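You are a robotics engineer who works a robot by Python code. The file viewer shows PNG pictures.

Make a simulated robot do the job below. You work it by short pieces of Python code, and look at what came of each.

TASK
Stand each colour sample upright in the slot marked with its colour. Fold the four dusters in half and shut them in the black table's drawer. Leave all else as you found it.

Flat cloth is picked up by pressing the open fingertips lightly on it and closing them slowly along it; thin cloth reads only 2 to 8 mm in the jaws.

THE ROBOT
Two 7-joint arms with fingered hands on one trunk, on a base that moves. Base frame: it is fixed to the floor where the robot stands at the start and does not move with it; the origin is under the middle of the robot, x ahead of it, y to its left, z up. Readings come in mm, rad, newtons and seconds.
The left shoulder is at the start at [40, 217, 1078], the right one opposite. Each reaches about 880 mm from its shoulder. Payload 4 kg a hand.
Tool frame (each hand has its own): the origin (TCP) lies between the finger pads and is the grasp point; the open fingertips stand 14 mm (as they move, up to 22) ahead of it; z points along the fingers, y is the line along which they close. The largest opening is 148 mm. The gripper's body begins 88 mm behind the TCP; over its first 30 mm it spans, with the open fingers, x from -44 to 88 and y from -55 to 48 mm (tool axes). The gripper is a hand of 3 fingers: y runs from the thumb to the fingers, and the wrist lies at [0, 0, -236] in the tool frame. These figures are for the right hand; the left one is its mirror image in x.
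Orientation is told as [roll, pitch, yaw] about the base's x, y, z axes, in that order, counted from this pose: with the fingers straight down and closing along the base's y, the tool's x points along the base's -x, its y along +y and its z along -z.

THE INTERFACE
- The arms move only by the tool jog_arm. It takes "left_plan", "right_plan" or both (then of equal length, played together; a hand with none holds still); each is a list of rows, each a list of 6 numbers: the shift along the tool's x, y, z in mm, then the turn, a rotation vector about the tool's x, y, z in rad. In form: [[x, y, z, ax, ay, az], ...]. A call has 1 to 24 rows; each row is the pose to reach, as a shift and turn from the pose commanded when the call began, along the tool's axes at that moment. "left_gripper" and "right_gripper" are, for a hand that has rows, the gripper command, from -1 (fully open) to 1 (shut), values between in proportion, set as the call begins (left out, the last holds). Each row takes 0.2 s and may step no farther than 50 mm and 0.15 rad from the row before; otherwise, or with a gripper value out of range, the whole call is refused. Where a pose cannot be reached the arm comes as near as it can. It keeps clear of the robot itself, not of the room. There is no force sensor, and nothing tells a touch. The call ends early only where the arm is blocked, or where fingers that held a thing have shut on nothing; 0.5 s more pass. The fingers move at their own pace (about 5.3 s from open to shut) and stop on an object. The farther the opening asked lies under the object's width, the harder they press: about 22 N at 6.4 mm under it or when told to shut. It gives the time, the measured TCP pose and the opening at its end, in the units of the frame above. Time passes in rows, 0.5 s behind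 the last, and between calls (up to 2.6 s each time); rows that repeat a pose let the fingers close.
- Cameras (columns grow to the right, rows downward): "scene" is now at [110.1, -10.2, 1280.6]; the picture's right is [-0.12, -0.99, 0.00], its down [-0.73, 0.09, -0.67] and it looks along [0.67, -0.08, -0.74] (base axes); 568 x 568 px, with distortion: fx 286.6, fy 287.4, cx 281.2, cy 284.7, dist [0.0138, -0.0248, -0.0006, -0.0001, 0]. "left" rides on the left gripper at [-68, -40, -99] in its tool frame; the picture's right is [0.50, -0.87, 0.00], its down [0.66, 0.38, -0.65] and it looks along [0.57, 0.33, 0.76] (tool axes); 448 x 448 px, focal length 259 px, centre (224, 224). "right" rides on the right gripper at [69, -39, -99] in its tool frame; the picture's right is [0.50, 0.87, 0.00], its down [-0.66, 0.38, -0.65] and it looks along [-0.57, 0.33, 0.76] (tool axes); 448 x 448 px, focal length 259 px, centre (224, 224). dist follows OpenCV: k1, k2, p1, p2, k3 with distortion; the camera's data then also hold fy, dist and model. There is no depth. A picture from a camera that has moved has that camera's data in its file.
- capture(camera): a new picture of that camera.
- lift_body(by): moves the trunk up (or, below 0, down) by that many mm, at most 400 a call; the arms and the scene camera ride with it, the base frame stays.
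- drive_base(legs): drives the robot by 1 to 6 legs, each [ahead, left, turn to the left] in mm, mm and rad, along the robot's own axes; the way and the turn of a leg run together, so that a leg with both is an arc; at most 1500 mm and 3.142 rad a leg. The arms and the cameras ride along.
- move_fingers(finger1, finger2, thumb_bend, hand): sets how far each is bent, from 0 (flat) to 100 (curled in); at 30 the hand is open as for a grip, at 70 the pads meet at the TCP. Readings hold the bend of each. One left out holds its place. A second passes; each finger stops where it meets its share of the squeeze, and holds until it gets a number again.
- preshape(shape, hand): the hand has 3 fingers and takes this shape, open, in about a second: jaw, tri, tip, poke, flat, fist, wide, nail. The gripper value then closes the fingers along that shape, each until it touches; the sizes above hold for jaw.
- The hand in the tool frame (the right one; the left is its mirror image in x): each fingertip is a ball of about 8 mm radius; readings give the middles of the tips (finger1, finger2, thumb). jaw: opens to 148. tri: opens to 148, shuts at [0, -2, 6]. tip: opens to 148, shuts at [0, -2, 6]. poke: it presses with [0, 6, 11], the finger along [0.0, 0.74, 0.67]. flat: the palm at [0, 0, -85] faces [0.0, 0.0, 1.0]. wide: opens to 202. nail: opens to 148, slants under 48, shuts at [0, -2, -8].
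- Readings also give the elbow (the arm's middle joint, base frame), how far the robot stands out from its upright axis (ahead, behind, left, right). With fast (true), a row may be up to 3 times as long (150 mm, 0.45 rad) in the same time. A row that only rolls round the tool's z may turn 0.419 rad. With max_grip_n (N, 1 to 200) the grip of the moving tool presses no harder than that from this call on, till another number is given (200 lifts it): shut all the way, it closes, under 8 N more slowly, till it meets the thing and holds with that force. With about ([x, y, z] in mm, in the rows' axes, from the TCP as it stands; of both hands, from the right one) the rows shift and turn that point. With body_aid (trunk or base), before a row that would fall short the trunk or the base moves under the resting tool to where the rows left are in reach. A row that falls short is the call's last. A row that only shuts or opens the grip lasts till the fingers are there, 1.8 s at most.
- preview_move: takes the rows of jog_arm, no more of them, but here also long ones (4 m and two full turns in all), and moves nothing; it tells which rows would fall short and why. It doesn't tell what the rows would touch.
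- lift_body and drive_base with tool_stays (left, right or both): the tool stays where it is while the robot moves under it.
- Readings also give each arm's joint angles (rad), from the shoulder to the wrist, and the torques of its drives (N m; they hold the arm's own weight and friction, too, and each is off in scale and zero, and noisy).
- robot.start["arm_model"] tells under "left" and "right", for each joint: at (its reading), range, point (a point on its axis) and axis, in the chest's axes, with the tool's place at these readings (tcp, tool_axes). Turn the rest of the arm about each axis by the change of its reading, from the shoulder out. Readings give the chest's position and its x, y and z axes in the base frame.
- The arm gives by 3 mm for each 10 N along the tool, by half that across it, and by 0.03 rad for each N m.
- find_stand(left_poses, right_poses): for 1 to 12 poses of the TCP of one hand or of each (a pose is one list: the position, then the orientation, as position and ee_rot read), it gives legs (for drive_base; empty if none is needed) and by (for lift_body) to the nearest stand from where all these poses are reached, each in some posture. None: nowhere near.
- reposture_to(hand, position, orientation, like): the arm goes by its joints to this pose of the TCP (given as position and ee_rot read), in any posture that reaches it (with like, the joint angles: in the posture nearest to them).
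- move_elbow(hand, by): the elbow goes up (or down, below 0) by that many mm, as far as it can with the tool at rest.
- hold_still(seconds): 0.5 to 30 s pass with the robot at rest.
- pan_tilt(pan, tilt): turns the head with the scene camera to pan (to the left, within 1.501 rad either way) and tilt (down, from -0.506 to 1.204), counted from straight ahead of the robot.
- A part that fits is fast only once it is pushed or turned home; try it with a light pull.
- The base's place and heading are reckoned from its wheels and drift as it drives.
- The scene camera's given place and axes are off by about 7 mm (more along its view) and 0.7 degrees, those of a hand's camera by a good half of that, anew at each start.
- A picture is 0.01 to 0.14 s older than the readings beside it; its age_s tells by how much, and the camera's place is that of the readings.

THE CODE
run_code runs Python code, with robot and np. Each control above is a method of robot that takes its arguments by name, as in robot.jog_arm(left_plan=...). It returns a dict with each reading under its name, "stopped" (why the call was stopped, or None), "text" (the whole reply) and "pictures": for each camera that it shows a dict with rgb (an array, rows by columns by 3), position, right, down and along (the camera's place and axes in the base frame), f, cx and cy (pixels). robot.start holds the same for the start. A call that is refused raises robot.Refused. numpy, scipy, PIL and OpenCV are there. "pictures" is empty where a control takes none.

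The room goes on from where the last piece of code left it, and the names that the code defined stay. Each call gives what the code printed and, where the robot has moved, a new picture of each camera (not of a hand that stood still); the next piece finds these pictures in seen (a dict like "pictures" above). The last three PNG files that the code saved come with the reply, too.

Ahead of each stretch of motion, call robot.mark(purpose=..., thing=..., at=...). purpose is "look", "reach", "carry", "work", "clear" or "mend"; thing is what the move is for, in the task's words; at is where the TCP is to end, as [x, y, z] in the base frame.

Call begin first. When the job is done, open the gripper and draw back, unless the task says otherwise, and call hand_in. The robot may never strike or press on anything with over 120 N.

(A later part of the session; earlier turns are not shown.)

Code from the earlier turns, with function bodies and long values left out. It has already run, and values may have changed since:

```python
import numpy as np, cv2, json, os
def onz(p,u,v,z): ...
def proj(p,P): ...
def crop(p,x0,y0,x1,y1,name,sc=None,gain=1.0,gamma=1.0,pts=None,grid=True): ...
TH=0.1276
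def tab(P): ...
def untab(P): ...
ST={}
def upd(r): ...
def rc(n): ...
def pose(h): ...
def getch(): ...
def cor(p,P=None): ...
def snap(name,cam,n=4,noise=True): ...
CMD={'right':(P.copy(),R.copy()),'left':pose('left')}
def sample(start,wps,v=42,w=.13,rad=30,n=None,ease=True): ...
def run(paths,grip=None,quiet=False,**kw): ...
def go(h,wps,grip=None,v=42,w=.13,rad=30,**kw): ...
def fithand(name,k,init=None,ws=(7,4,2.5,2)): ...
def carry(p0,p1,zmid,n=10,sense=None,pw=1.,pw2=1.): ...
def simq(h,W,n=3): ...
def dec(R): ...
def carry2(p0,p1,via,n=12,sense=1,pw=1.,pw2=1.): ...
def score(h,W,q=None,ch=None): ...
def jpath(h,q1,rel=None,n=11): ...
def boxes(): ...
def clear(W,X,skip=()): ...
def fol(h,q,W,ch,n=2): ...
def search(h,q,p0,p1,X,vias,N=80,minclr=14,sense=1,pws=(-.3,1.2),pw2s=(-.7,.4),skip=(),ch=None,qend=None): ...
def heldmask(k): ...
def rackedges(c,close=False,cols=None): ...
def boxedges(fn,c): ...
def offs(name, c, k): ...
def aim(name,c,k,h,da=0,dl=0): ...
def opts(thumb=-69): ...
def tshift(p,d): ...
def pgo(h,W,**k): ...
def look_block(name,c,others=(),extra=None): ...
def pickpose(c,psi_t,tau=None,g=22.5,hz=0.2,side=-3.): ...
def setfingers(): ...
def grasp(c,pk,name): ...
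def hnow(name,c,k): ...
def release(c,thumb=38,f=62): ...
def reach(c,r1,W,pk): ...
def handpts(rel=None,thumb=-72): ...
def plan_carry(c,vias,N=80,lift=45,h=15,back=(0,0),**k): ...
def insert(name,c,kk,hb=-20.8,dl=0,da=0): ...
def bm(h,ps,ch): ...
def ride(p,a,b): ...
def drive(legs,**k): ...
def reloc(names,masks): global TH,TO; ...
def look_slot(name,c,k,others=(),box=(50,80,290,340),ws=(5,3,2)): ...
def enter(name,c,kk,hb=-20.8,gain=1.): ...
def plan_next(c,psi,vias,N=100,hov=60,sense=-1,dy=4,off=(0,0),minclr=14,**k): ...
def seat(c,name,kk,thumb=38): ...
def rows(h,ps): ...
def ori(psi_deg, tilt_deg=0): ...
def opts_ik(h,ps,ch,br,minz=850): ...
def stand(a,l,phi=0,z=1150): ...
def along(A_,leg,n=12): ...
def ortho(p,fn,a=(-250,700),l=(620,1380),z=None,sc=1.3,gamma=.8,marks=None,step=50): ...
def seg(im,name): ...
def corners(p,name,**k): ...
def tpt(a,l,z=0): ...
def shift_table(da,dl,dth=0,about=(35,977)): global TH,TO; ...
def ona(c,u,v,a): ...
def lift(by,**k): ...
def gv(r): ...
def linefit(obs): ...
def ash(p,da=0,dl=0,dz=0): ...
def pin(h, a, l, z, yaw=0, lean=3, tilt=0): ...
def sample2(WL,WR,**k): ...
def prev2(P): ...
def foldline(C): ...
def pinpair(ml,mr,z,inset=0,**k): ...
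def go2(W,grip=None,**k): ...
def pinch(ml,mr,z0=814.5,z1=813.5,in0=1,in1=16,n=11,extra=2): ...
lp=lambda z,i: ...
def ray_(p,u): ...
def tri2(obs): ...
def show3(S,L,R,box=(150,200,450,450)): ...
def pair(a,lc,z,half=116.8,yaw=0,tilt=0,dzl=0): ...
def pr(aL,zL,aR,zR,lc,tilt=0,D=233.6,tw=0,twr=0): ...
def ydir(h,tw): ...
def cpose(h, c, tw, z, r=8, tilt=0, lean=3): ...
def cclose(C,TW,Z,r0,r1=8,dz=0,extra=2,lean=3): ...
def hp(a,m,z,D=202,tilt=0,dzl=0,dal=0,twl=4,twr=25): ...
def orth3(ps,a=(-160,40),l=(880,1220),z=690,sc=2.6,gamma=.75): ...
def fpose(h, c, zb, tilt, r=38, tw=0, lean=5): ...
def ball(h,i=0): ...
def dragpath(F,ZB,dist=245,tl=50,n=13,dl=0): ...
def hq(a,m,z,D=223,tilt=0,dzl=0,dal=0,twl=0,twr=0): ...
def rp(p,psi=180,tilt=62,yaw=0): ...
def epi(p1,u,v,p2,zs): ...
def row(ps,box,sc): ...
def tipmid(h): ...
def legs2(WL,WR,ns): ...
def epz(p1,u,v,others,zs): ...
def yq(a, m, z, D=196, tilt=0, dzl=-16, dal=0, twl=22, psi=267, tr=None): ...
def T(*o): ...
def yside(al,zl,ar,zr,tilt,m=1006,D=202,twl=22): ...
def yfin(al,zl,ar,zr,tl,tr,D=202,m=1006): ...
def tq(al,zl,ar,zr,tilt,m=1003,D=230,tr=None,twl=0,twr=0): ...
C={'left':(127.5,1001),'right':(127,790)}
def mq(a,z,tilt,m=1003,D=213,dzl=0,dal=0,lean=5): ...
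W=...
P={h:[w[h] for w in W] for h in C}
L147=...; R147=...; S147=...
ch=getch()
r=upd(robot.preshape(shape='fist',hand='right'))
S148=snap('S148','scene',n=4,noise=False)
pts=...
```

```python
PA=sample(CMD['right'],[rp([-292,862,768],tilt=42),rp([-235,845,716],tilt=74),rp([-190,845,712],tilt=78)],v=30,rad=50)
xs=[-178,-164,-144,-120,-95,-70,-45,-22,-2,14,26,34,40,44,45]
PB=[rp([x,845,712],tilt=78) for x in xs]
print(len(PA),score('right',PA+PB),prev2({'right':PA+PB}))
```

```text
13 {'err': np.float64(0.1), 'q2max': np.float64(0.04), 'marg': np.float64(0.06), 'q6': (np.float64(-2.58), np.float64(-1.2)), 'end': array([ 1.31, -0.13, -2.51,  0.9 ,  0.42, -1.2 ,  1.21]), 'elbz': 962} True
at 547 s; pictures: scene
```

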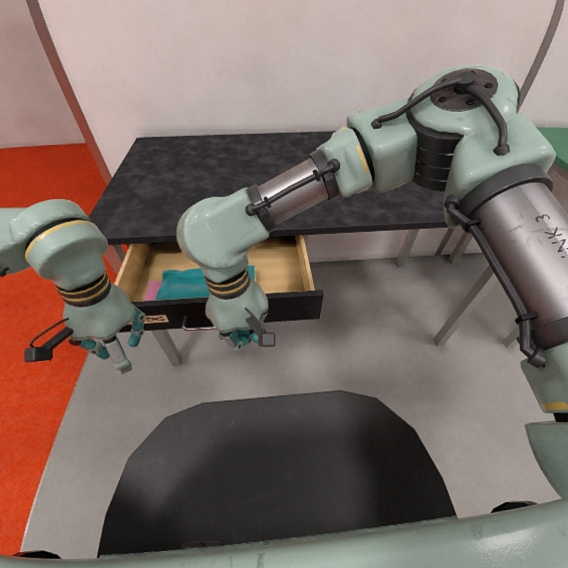

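```python
PA=sample(CMD['right'],[rp([-285,864,772],tilt=30),rp([-228,845,718],tilt=56),rp([-197,845,711],tilt=62)],v=30,rad=50)
xs=[-184,-170,-150,-126,-100,-74,-48,-25,-5,12,24,33,39,43,44]
PB=[rp([x,845,711],tilt=np.interp(x,[-184,0],[63,77])) for x in xs]
print(len(PA),score('right',PA+PB))
if prev2({'right':PA+PB}):
    robot.mark(purpose='reach',thing="black table's drawer",at=PA[-1][0].tolist())
    run({'right':PA})
    robot.mark(purpose='work',thing="black table's drawer",at=PB[-1][0].tolist())
    r=run({'right':PB})
    print(tab(pose('right')[0]),ST['right_fingertips'],ST['right_bend'],ST['right_joint torques'])
    S149=snap('S149','scene',n=4,noise=False);R149=snap('R149','right',n=2,noise=False);L149=snap('L149','left',n=2,noise=False)
    pts=[untab(p) for p in ([40,723,770],[40,1233,770],[1.9,909,720.6],[1.9,1049,720.6])]
    crop(S149,110,180,380,340,'a.png',gamma=.6,pts=[proj(cor(S149),p) for p in pts])
```

```text
11 {'err': np.float64(0.1), 'q2max': np.float64(0.05), 'marg': np.float64(0.06), 'q6': (np.float64(-2.03), np.float64(-1.19)), 'end': array([ 1.32, -0.13, -2.51,  0.92,  0.43, -1.19,  1.2 ]), 'elbz': 965}
right t 550.0 pos [547.0, -300.0, 710.7] err [-0.451 -0.439  1.486  0.005 -0.004 -0.002] w 0.0 q [ 1.4   0.02 -2.34  1.96  0.96 -2.14  1.57] chestz 1076.5
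right t 553.6 pos [780.2, -273.2, 710.5] err [ 1.554 -1.161 -4.508  0.005 -0.012 -0.005] w 0.0 q [ 1.21 -0.01 -2.14  0.96  0.21 -1.24  0.98] chestz 1076.5
[ 39.258 843.839 710.5  ] [[-18.7, -5.9, -22.1], [16.3, -17.9, -41.1], [-0.6, 36.3, -49.2]] [89.0, 99.0, 100.0] [25.12, -1.57, 5.18, -3.11, -0.94, 0.0, 0.08]
at 554 s; pictures: scene, right, a.png
```

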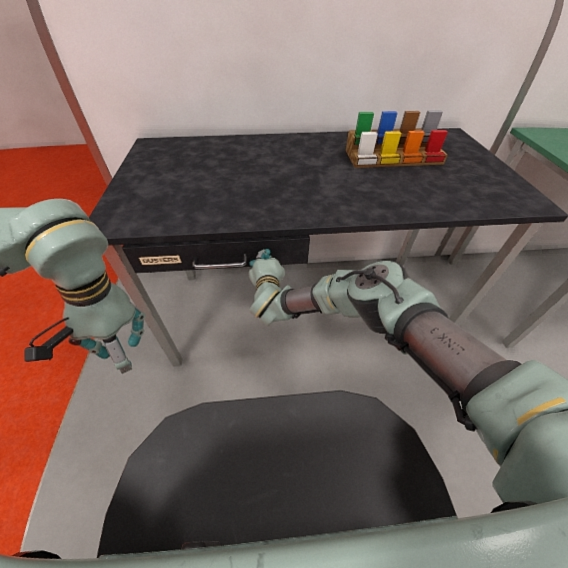

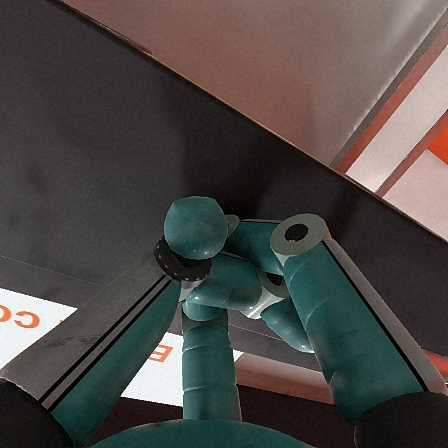

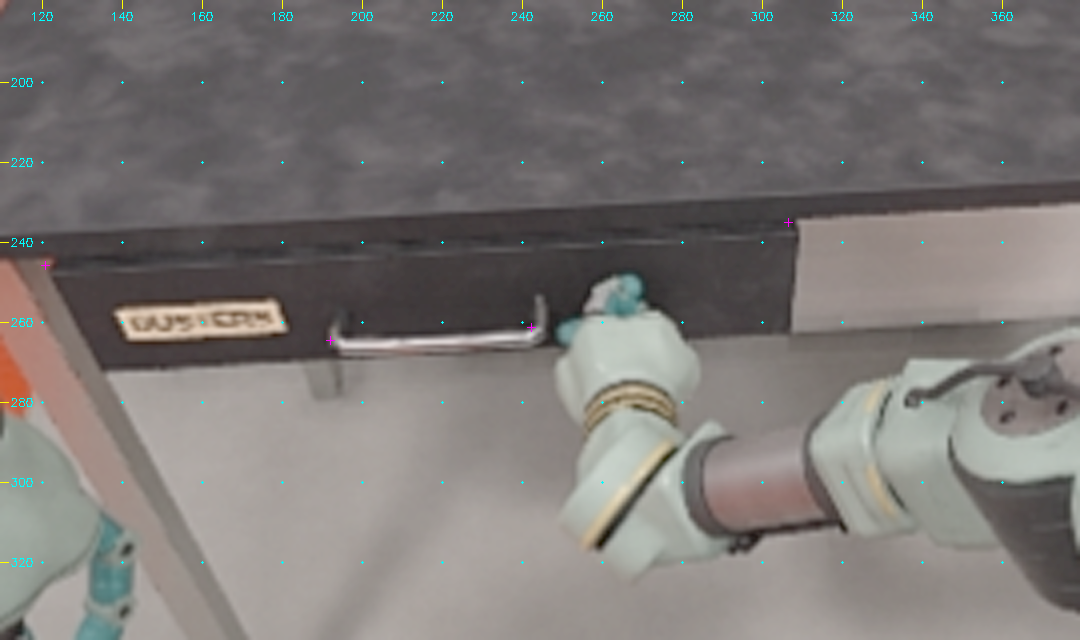

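```python
crop(S149,280,215,330,270,'a.png',gamma=.55,gain=1.2)
crop(S149,105,225,205,285,'b.png',gamma=.55,gain=1.2)
crop(L149,0,150,448,448,'c.png',gamma=.6)
def onz_t(p,u,v,z): return np.round(tab(onz(cor(p),u,v,z)),1)
print('table edge bottom',onz_t(S149,330,233.0,770.4),'top',onz_t(S149,330,226.3,800.4))
print('panel top',onz_t(S149,305,237.3,770),'bar',onz_t(S149,220,264.7,720.6))
print('earlier, open: panel top',onz_t(S148,318,294,770),'bar',onz_t(S148,200,328.3,720.6),'edge',onz_t(S148,330,226.3,800.4))
```

```text
table edge bottom [ 42.9 655.2 770.4] top [ 34.5 660.8 800.4]
panel top [ 31.1 728.8 770. ] bar [ -5.9 971.4 720.6]
earlier, open: panel top [-175.1  729.5  770. ] bar [-211.8 1007.2  720.6] edge [ 34.6 662.  800.4]
at 554 s; pictures: a.png, b.png, c.png
```

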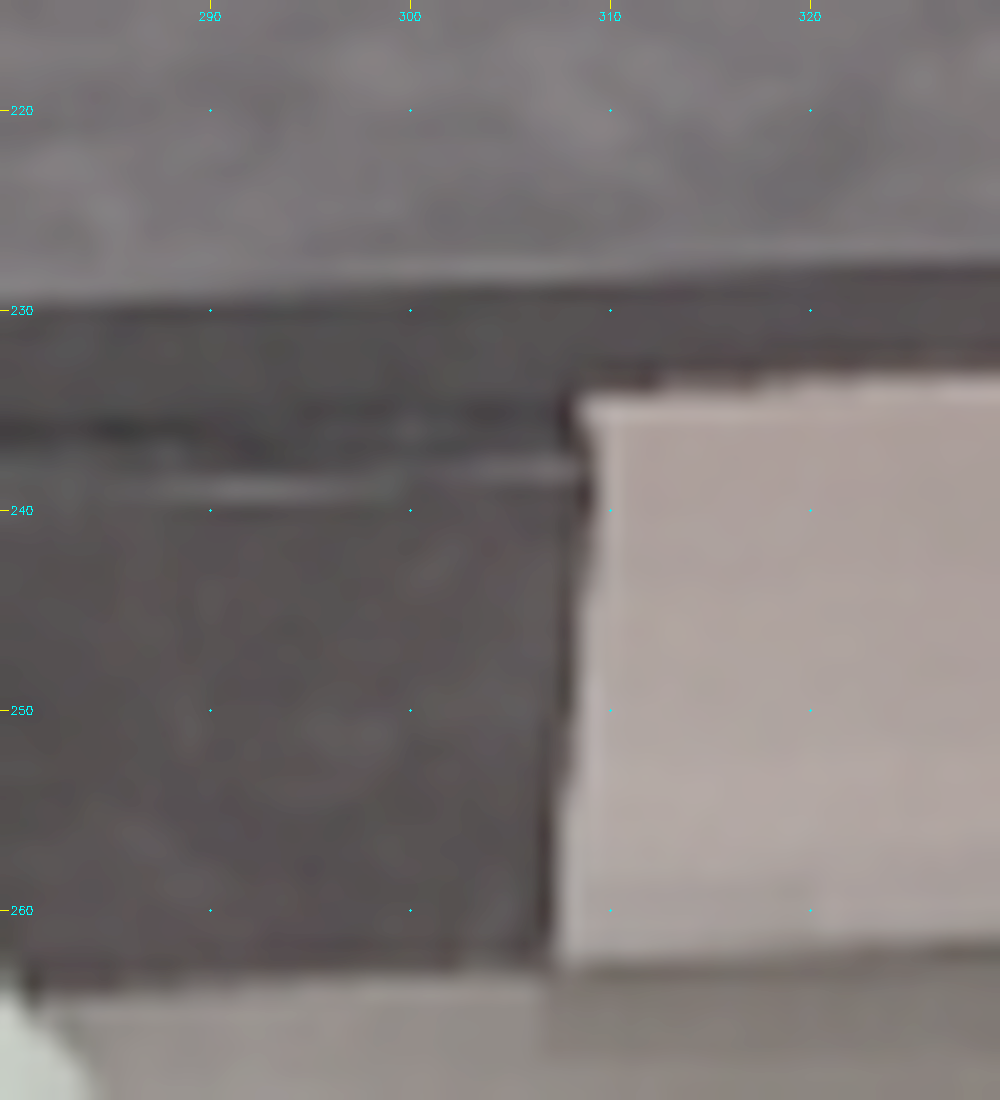

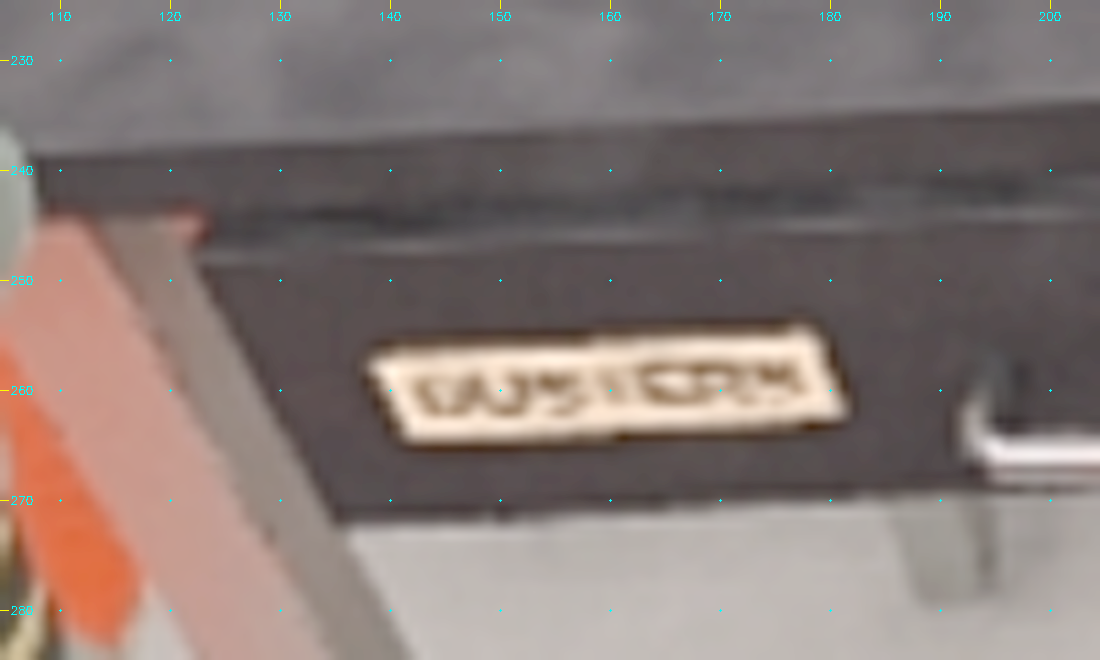

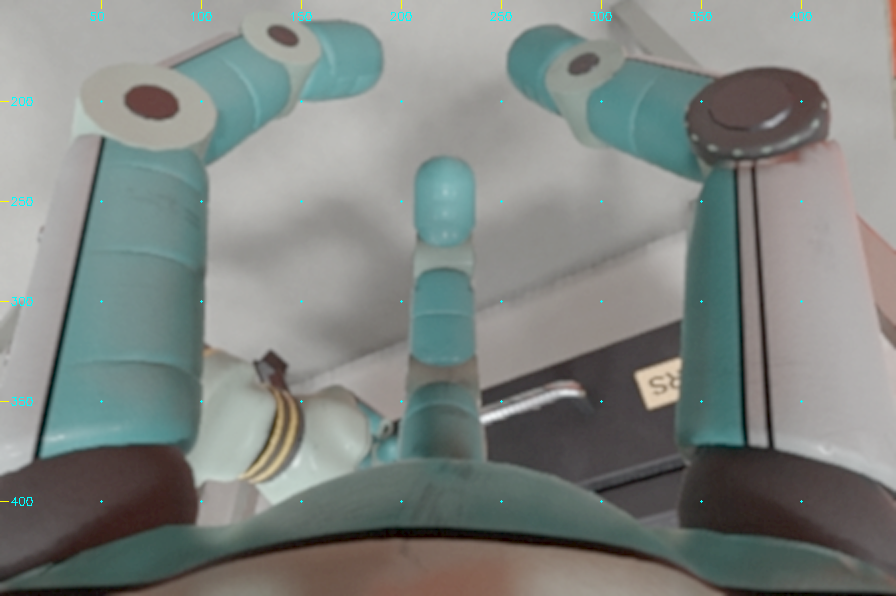

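```python
robot.mark(purpose='work',thing="black table's drawer",at=untab([60,845,711]).tolist())
run({'right':[rp([x,845,711],tilt=77) for x in (49,54,58,60)]})
print(tab(pose('right')[0]),ST['right_fingertips'],ST['right_bend'],ST['right_joint torques'])
S150=snap('S150','scene',n=4,noise=False)
crop(S150,180,215,330,280,'a.png',gamma=.55,gain=1.2,pts=[proj(cor(S150),p) for p in pts])
def barrow(S):
    g=S['rgb'].astype(float).mean(2)[255:272,205:235];w=np.clip(g-g.min(0)-40,0,None)**2;w[-2:]=0
    return 255+(w*np.arange(17)[:,None]).sum()/w.sum()
print(barrow(S149),barrow(S150),onz_t(S149,220,barrow(S149),720.6),onz_t(S150,220,barrow(S150),720.6))
```

```text
right t 555.1 pos [790.4, -271.6, 710.1] err [ 3.222 -0.767 -9.955 -0.    -0.016 -0.001] w 0.0 q [ 1.2  -0.04 -2.15  0.86  0.18 -1.16  0.97] chestz 1076.5
[ 49.575 844.233 710.1  ] [[-18.8, -6.4, -22.9], [17.8, -16.3, -41.9], [-0.5, 37.1, -50.3]] [89.0, 99.0, 100.0] [30.3, -0.36, 6.21, -5.73, -1.67, 0.11, 0.09]
265.0666808389076 263.0594181265558 [ -7.3 971.3 720.6] [  0.9 971.4 720.6]
at 555 s; pictures: scene, right, a.png
```

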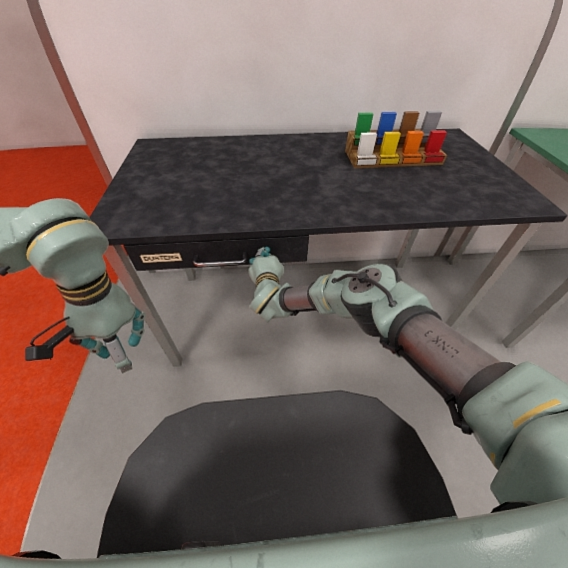

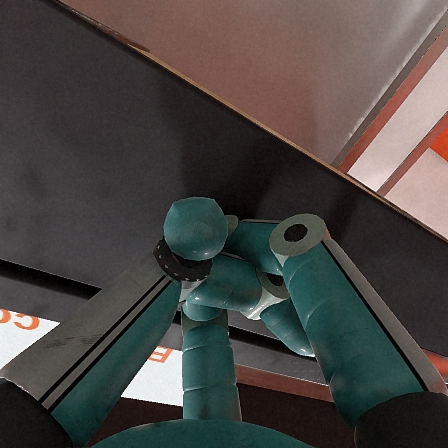

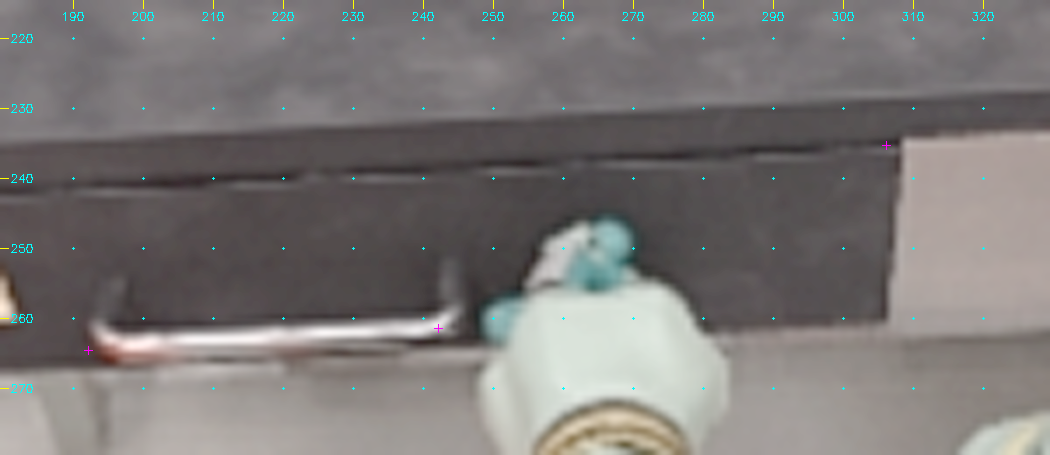

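```python
robot.mark(purpose='clear',thing="black table's drawer",at=untab([-130,830,745]).tolist())
go('right',[rp([-20,845,713],tilt=75),rp([-130,830,745],tilt=62)],v=35,rad=40)
r=upd(robot.preshape(shape='jaw',hand='right'));print(ST['right_shape'],ST['right_grip_width'],ST['left_grip_width'])
S151=snap('S151','scene',n=8,noise=False)
crop(S151,100,200,340,300,'a.png',gamma=.6,gain=1.1,pts=[proj(cor(S151),p) for p in pts])
crop(S151,335,100,460,180,'b.png',gamma=.8,grid=False)
print(barrow(S151),onz_t(S151,220,barrow(S151),720.6))
```

```text
right t 557.1 pos [615.3, -307.1, 744.5] err [-0.272 -0.496  1.577  0.003  0.    -0.001] w 0.0 q [ 1.23  0.27 -1.91  1.89  0.68 -1.93  0.95] chestz 1076.0
jaw 145.9 36.7
263.1609127484406 [ -0.3 971.4 720.6]
at 558 s; pictures: scene, right, a.png, b.png
```

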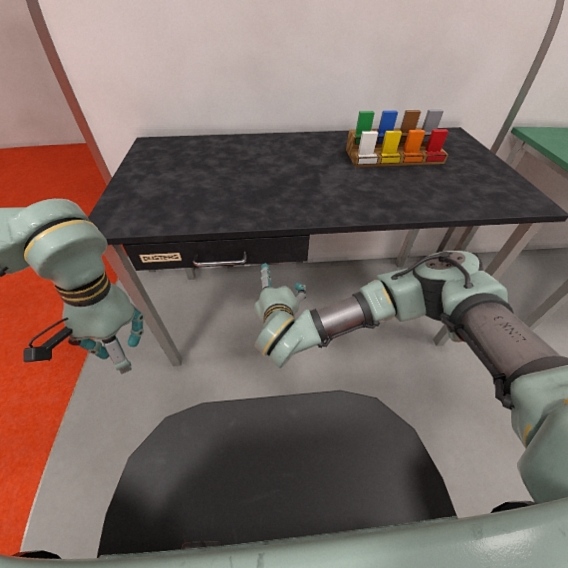

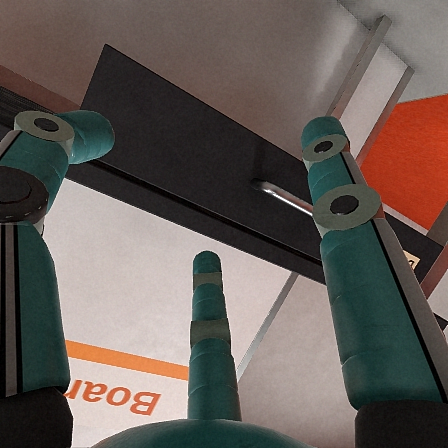

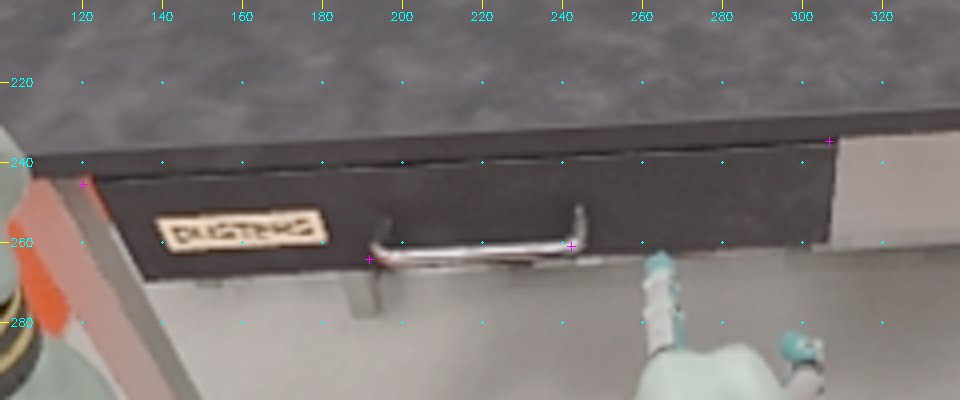

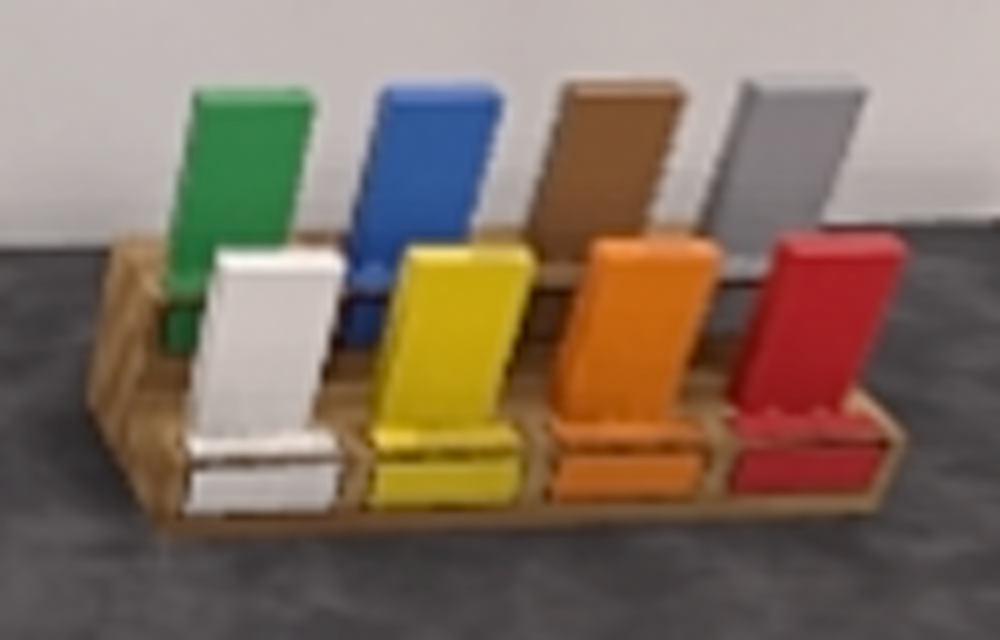

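Request:
hand_in()

```text
Handed in.
```

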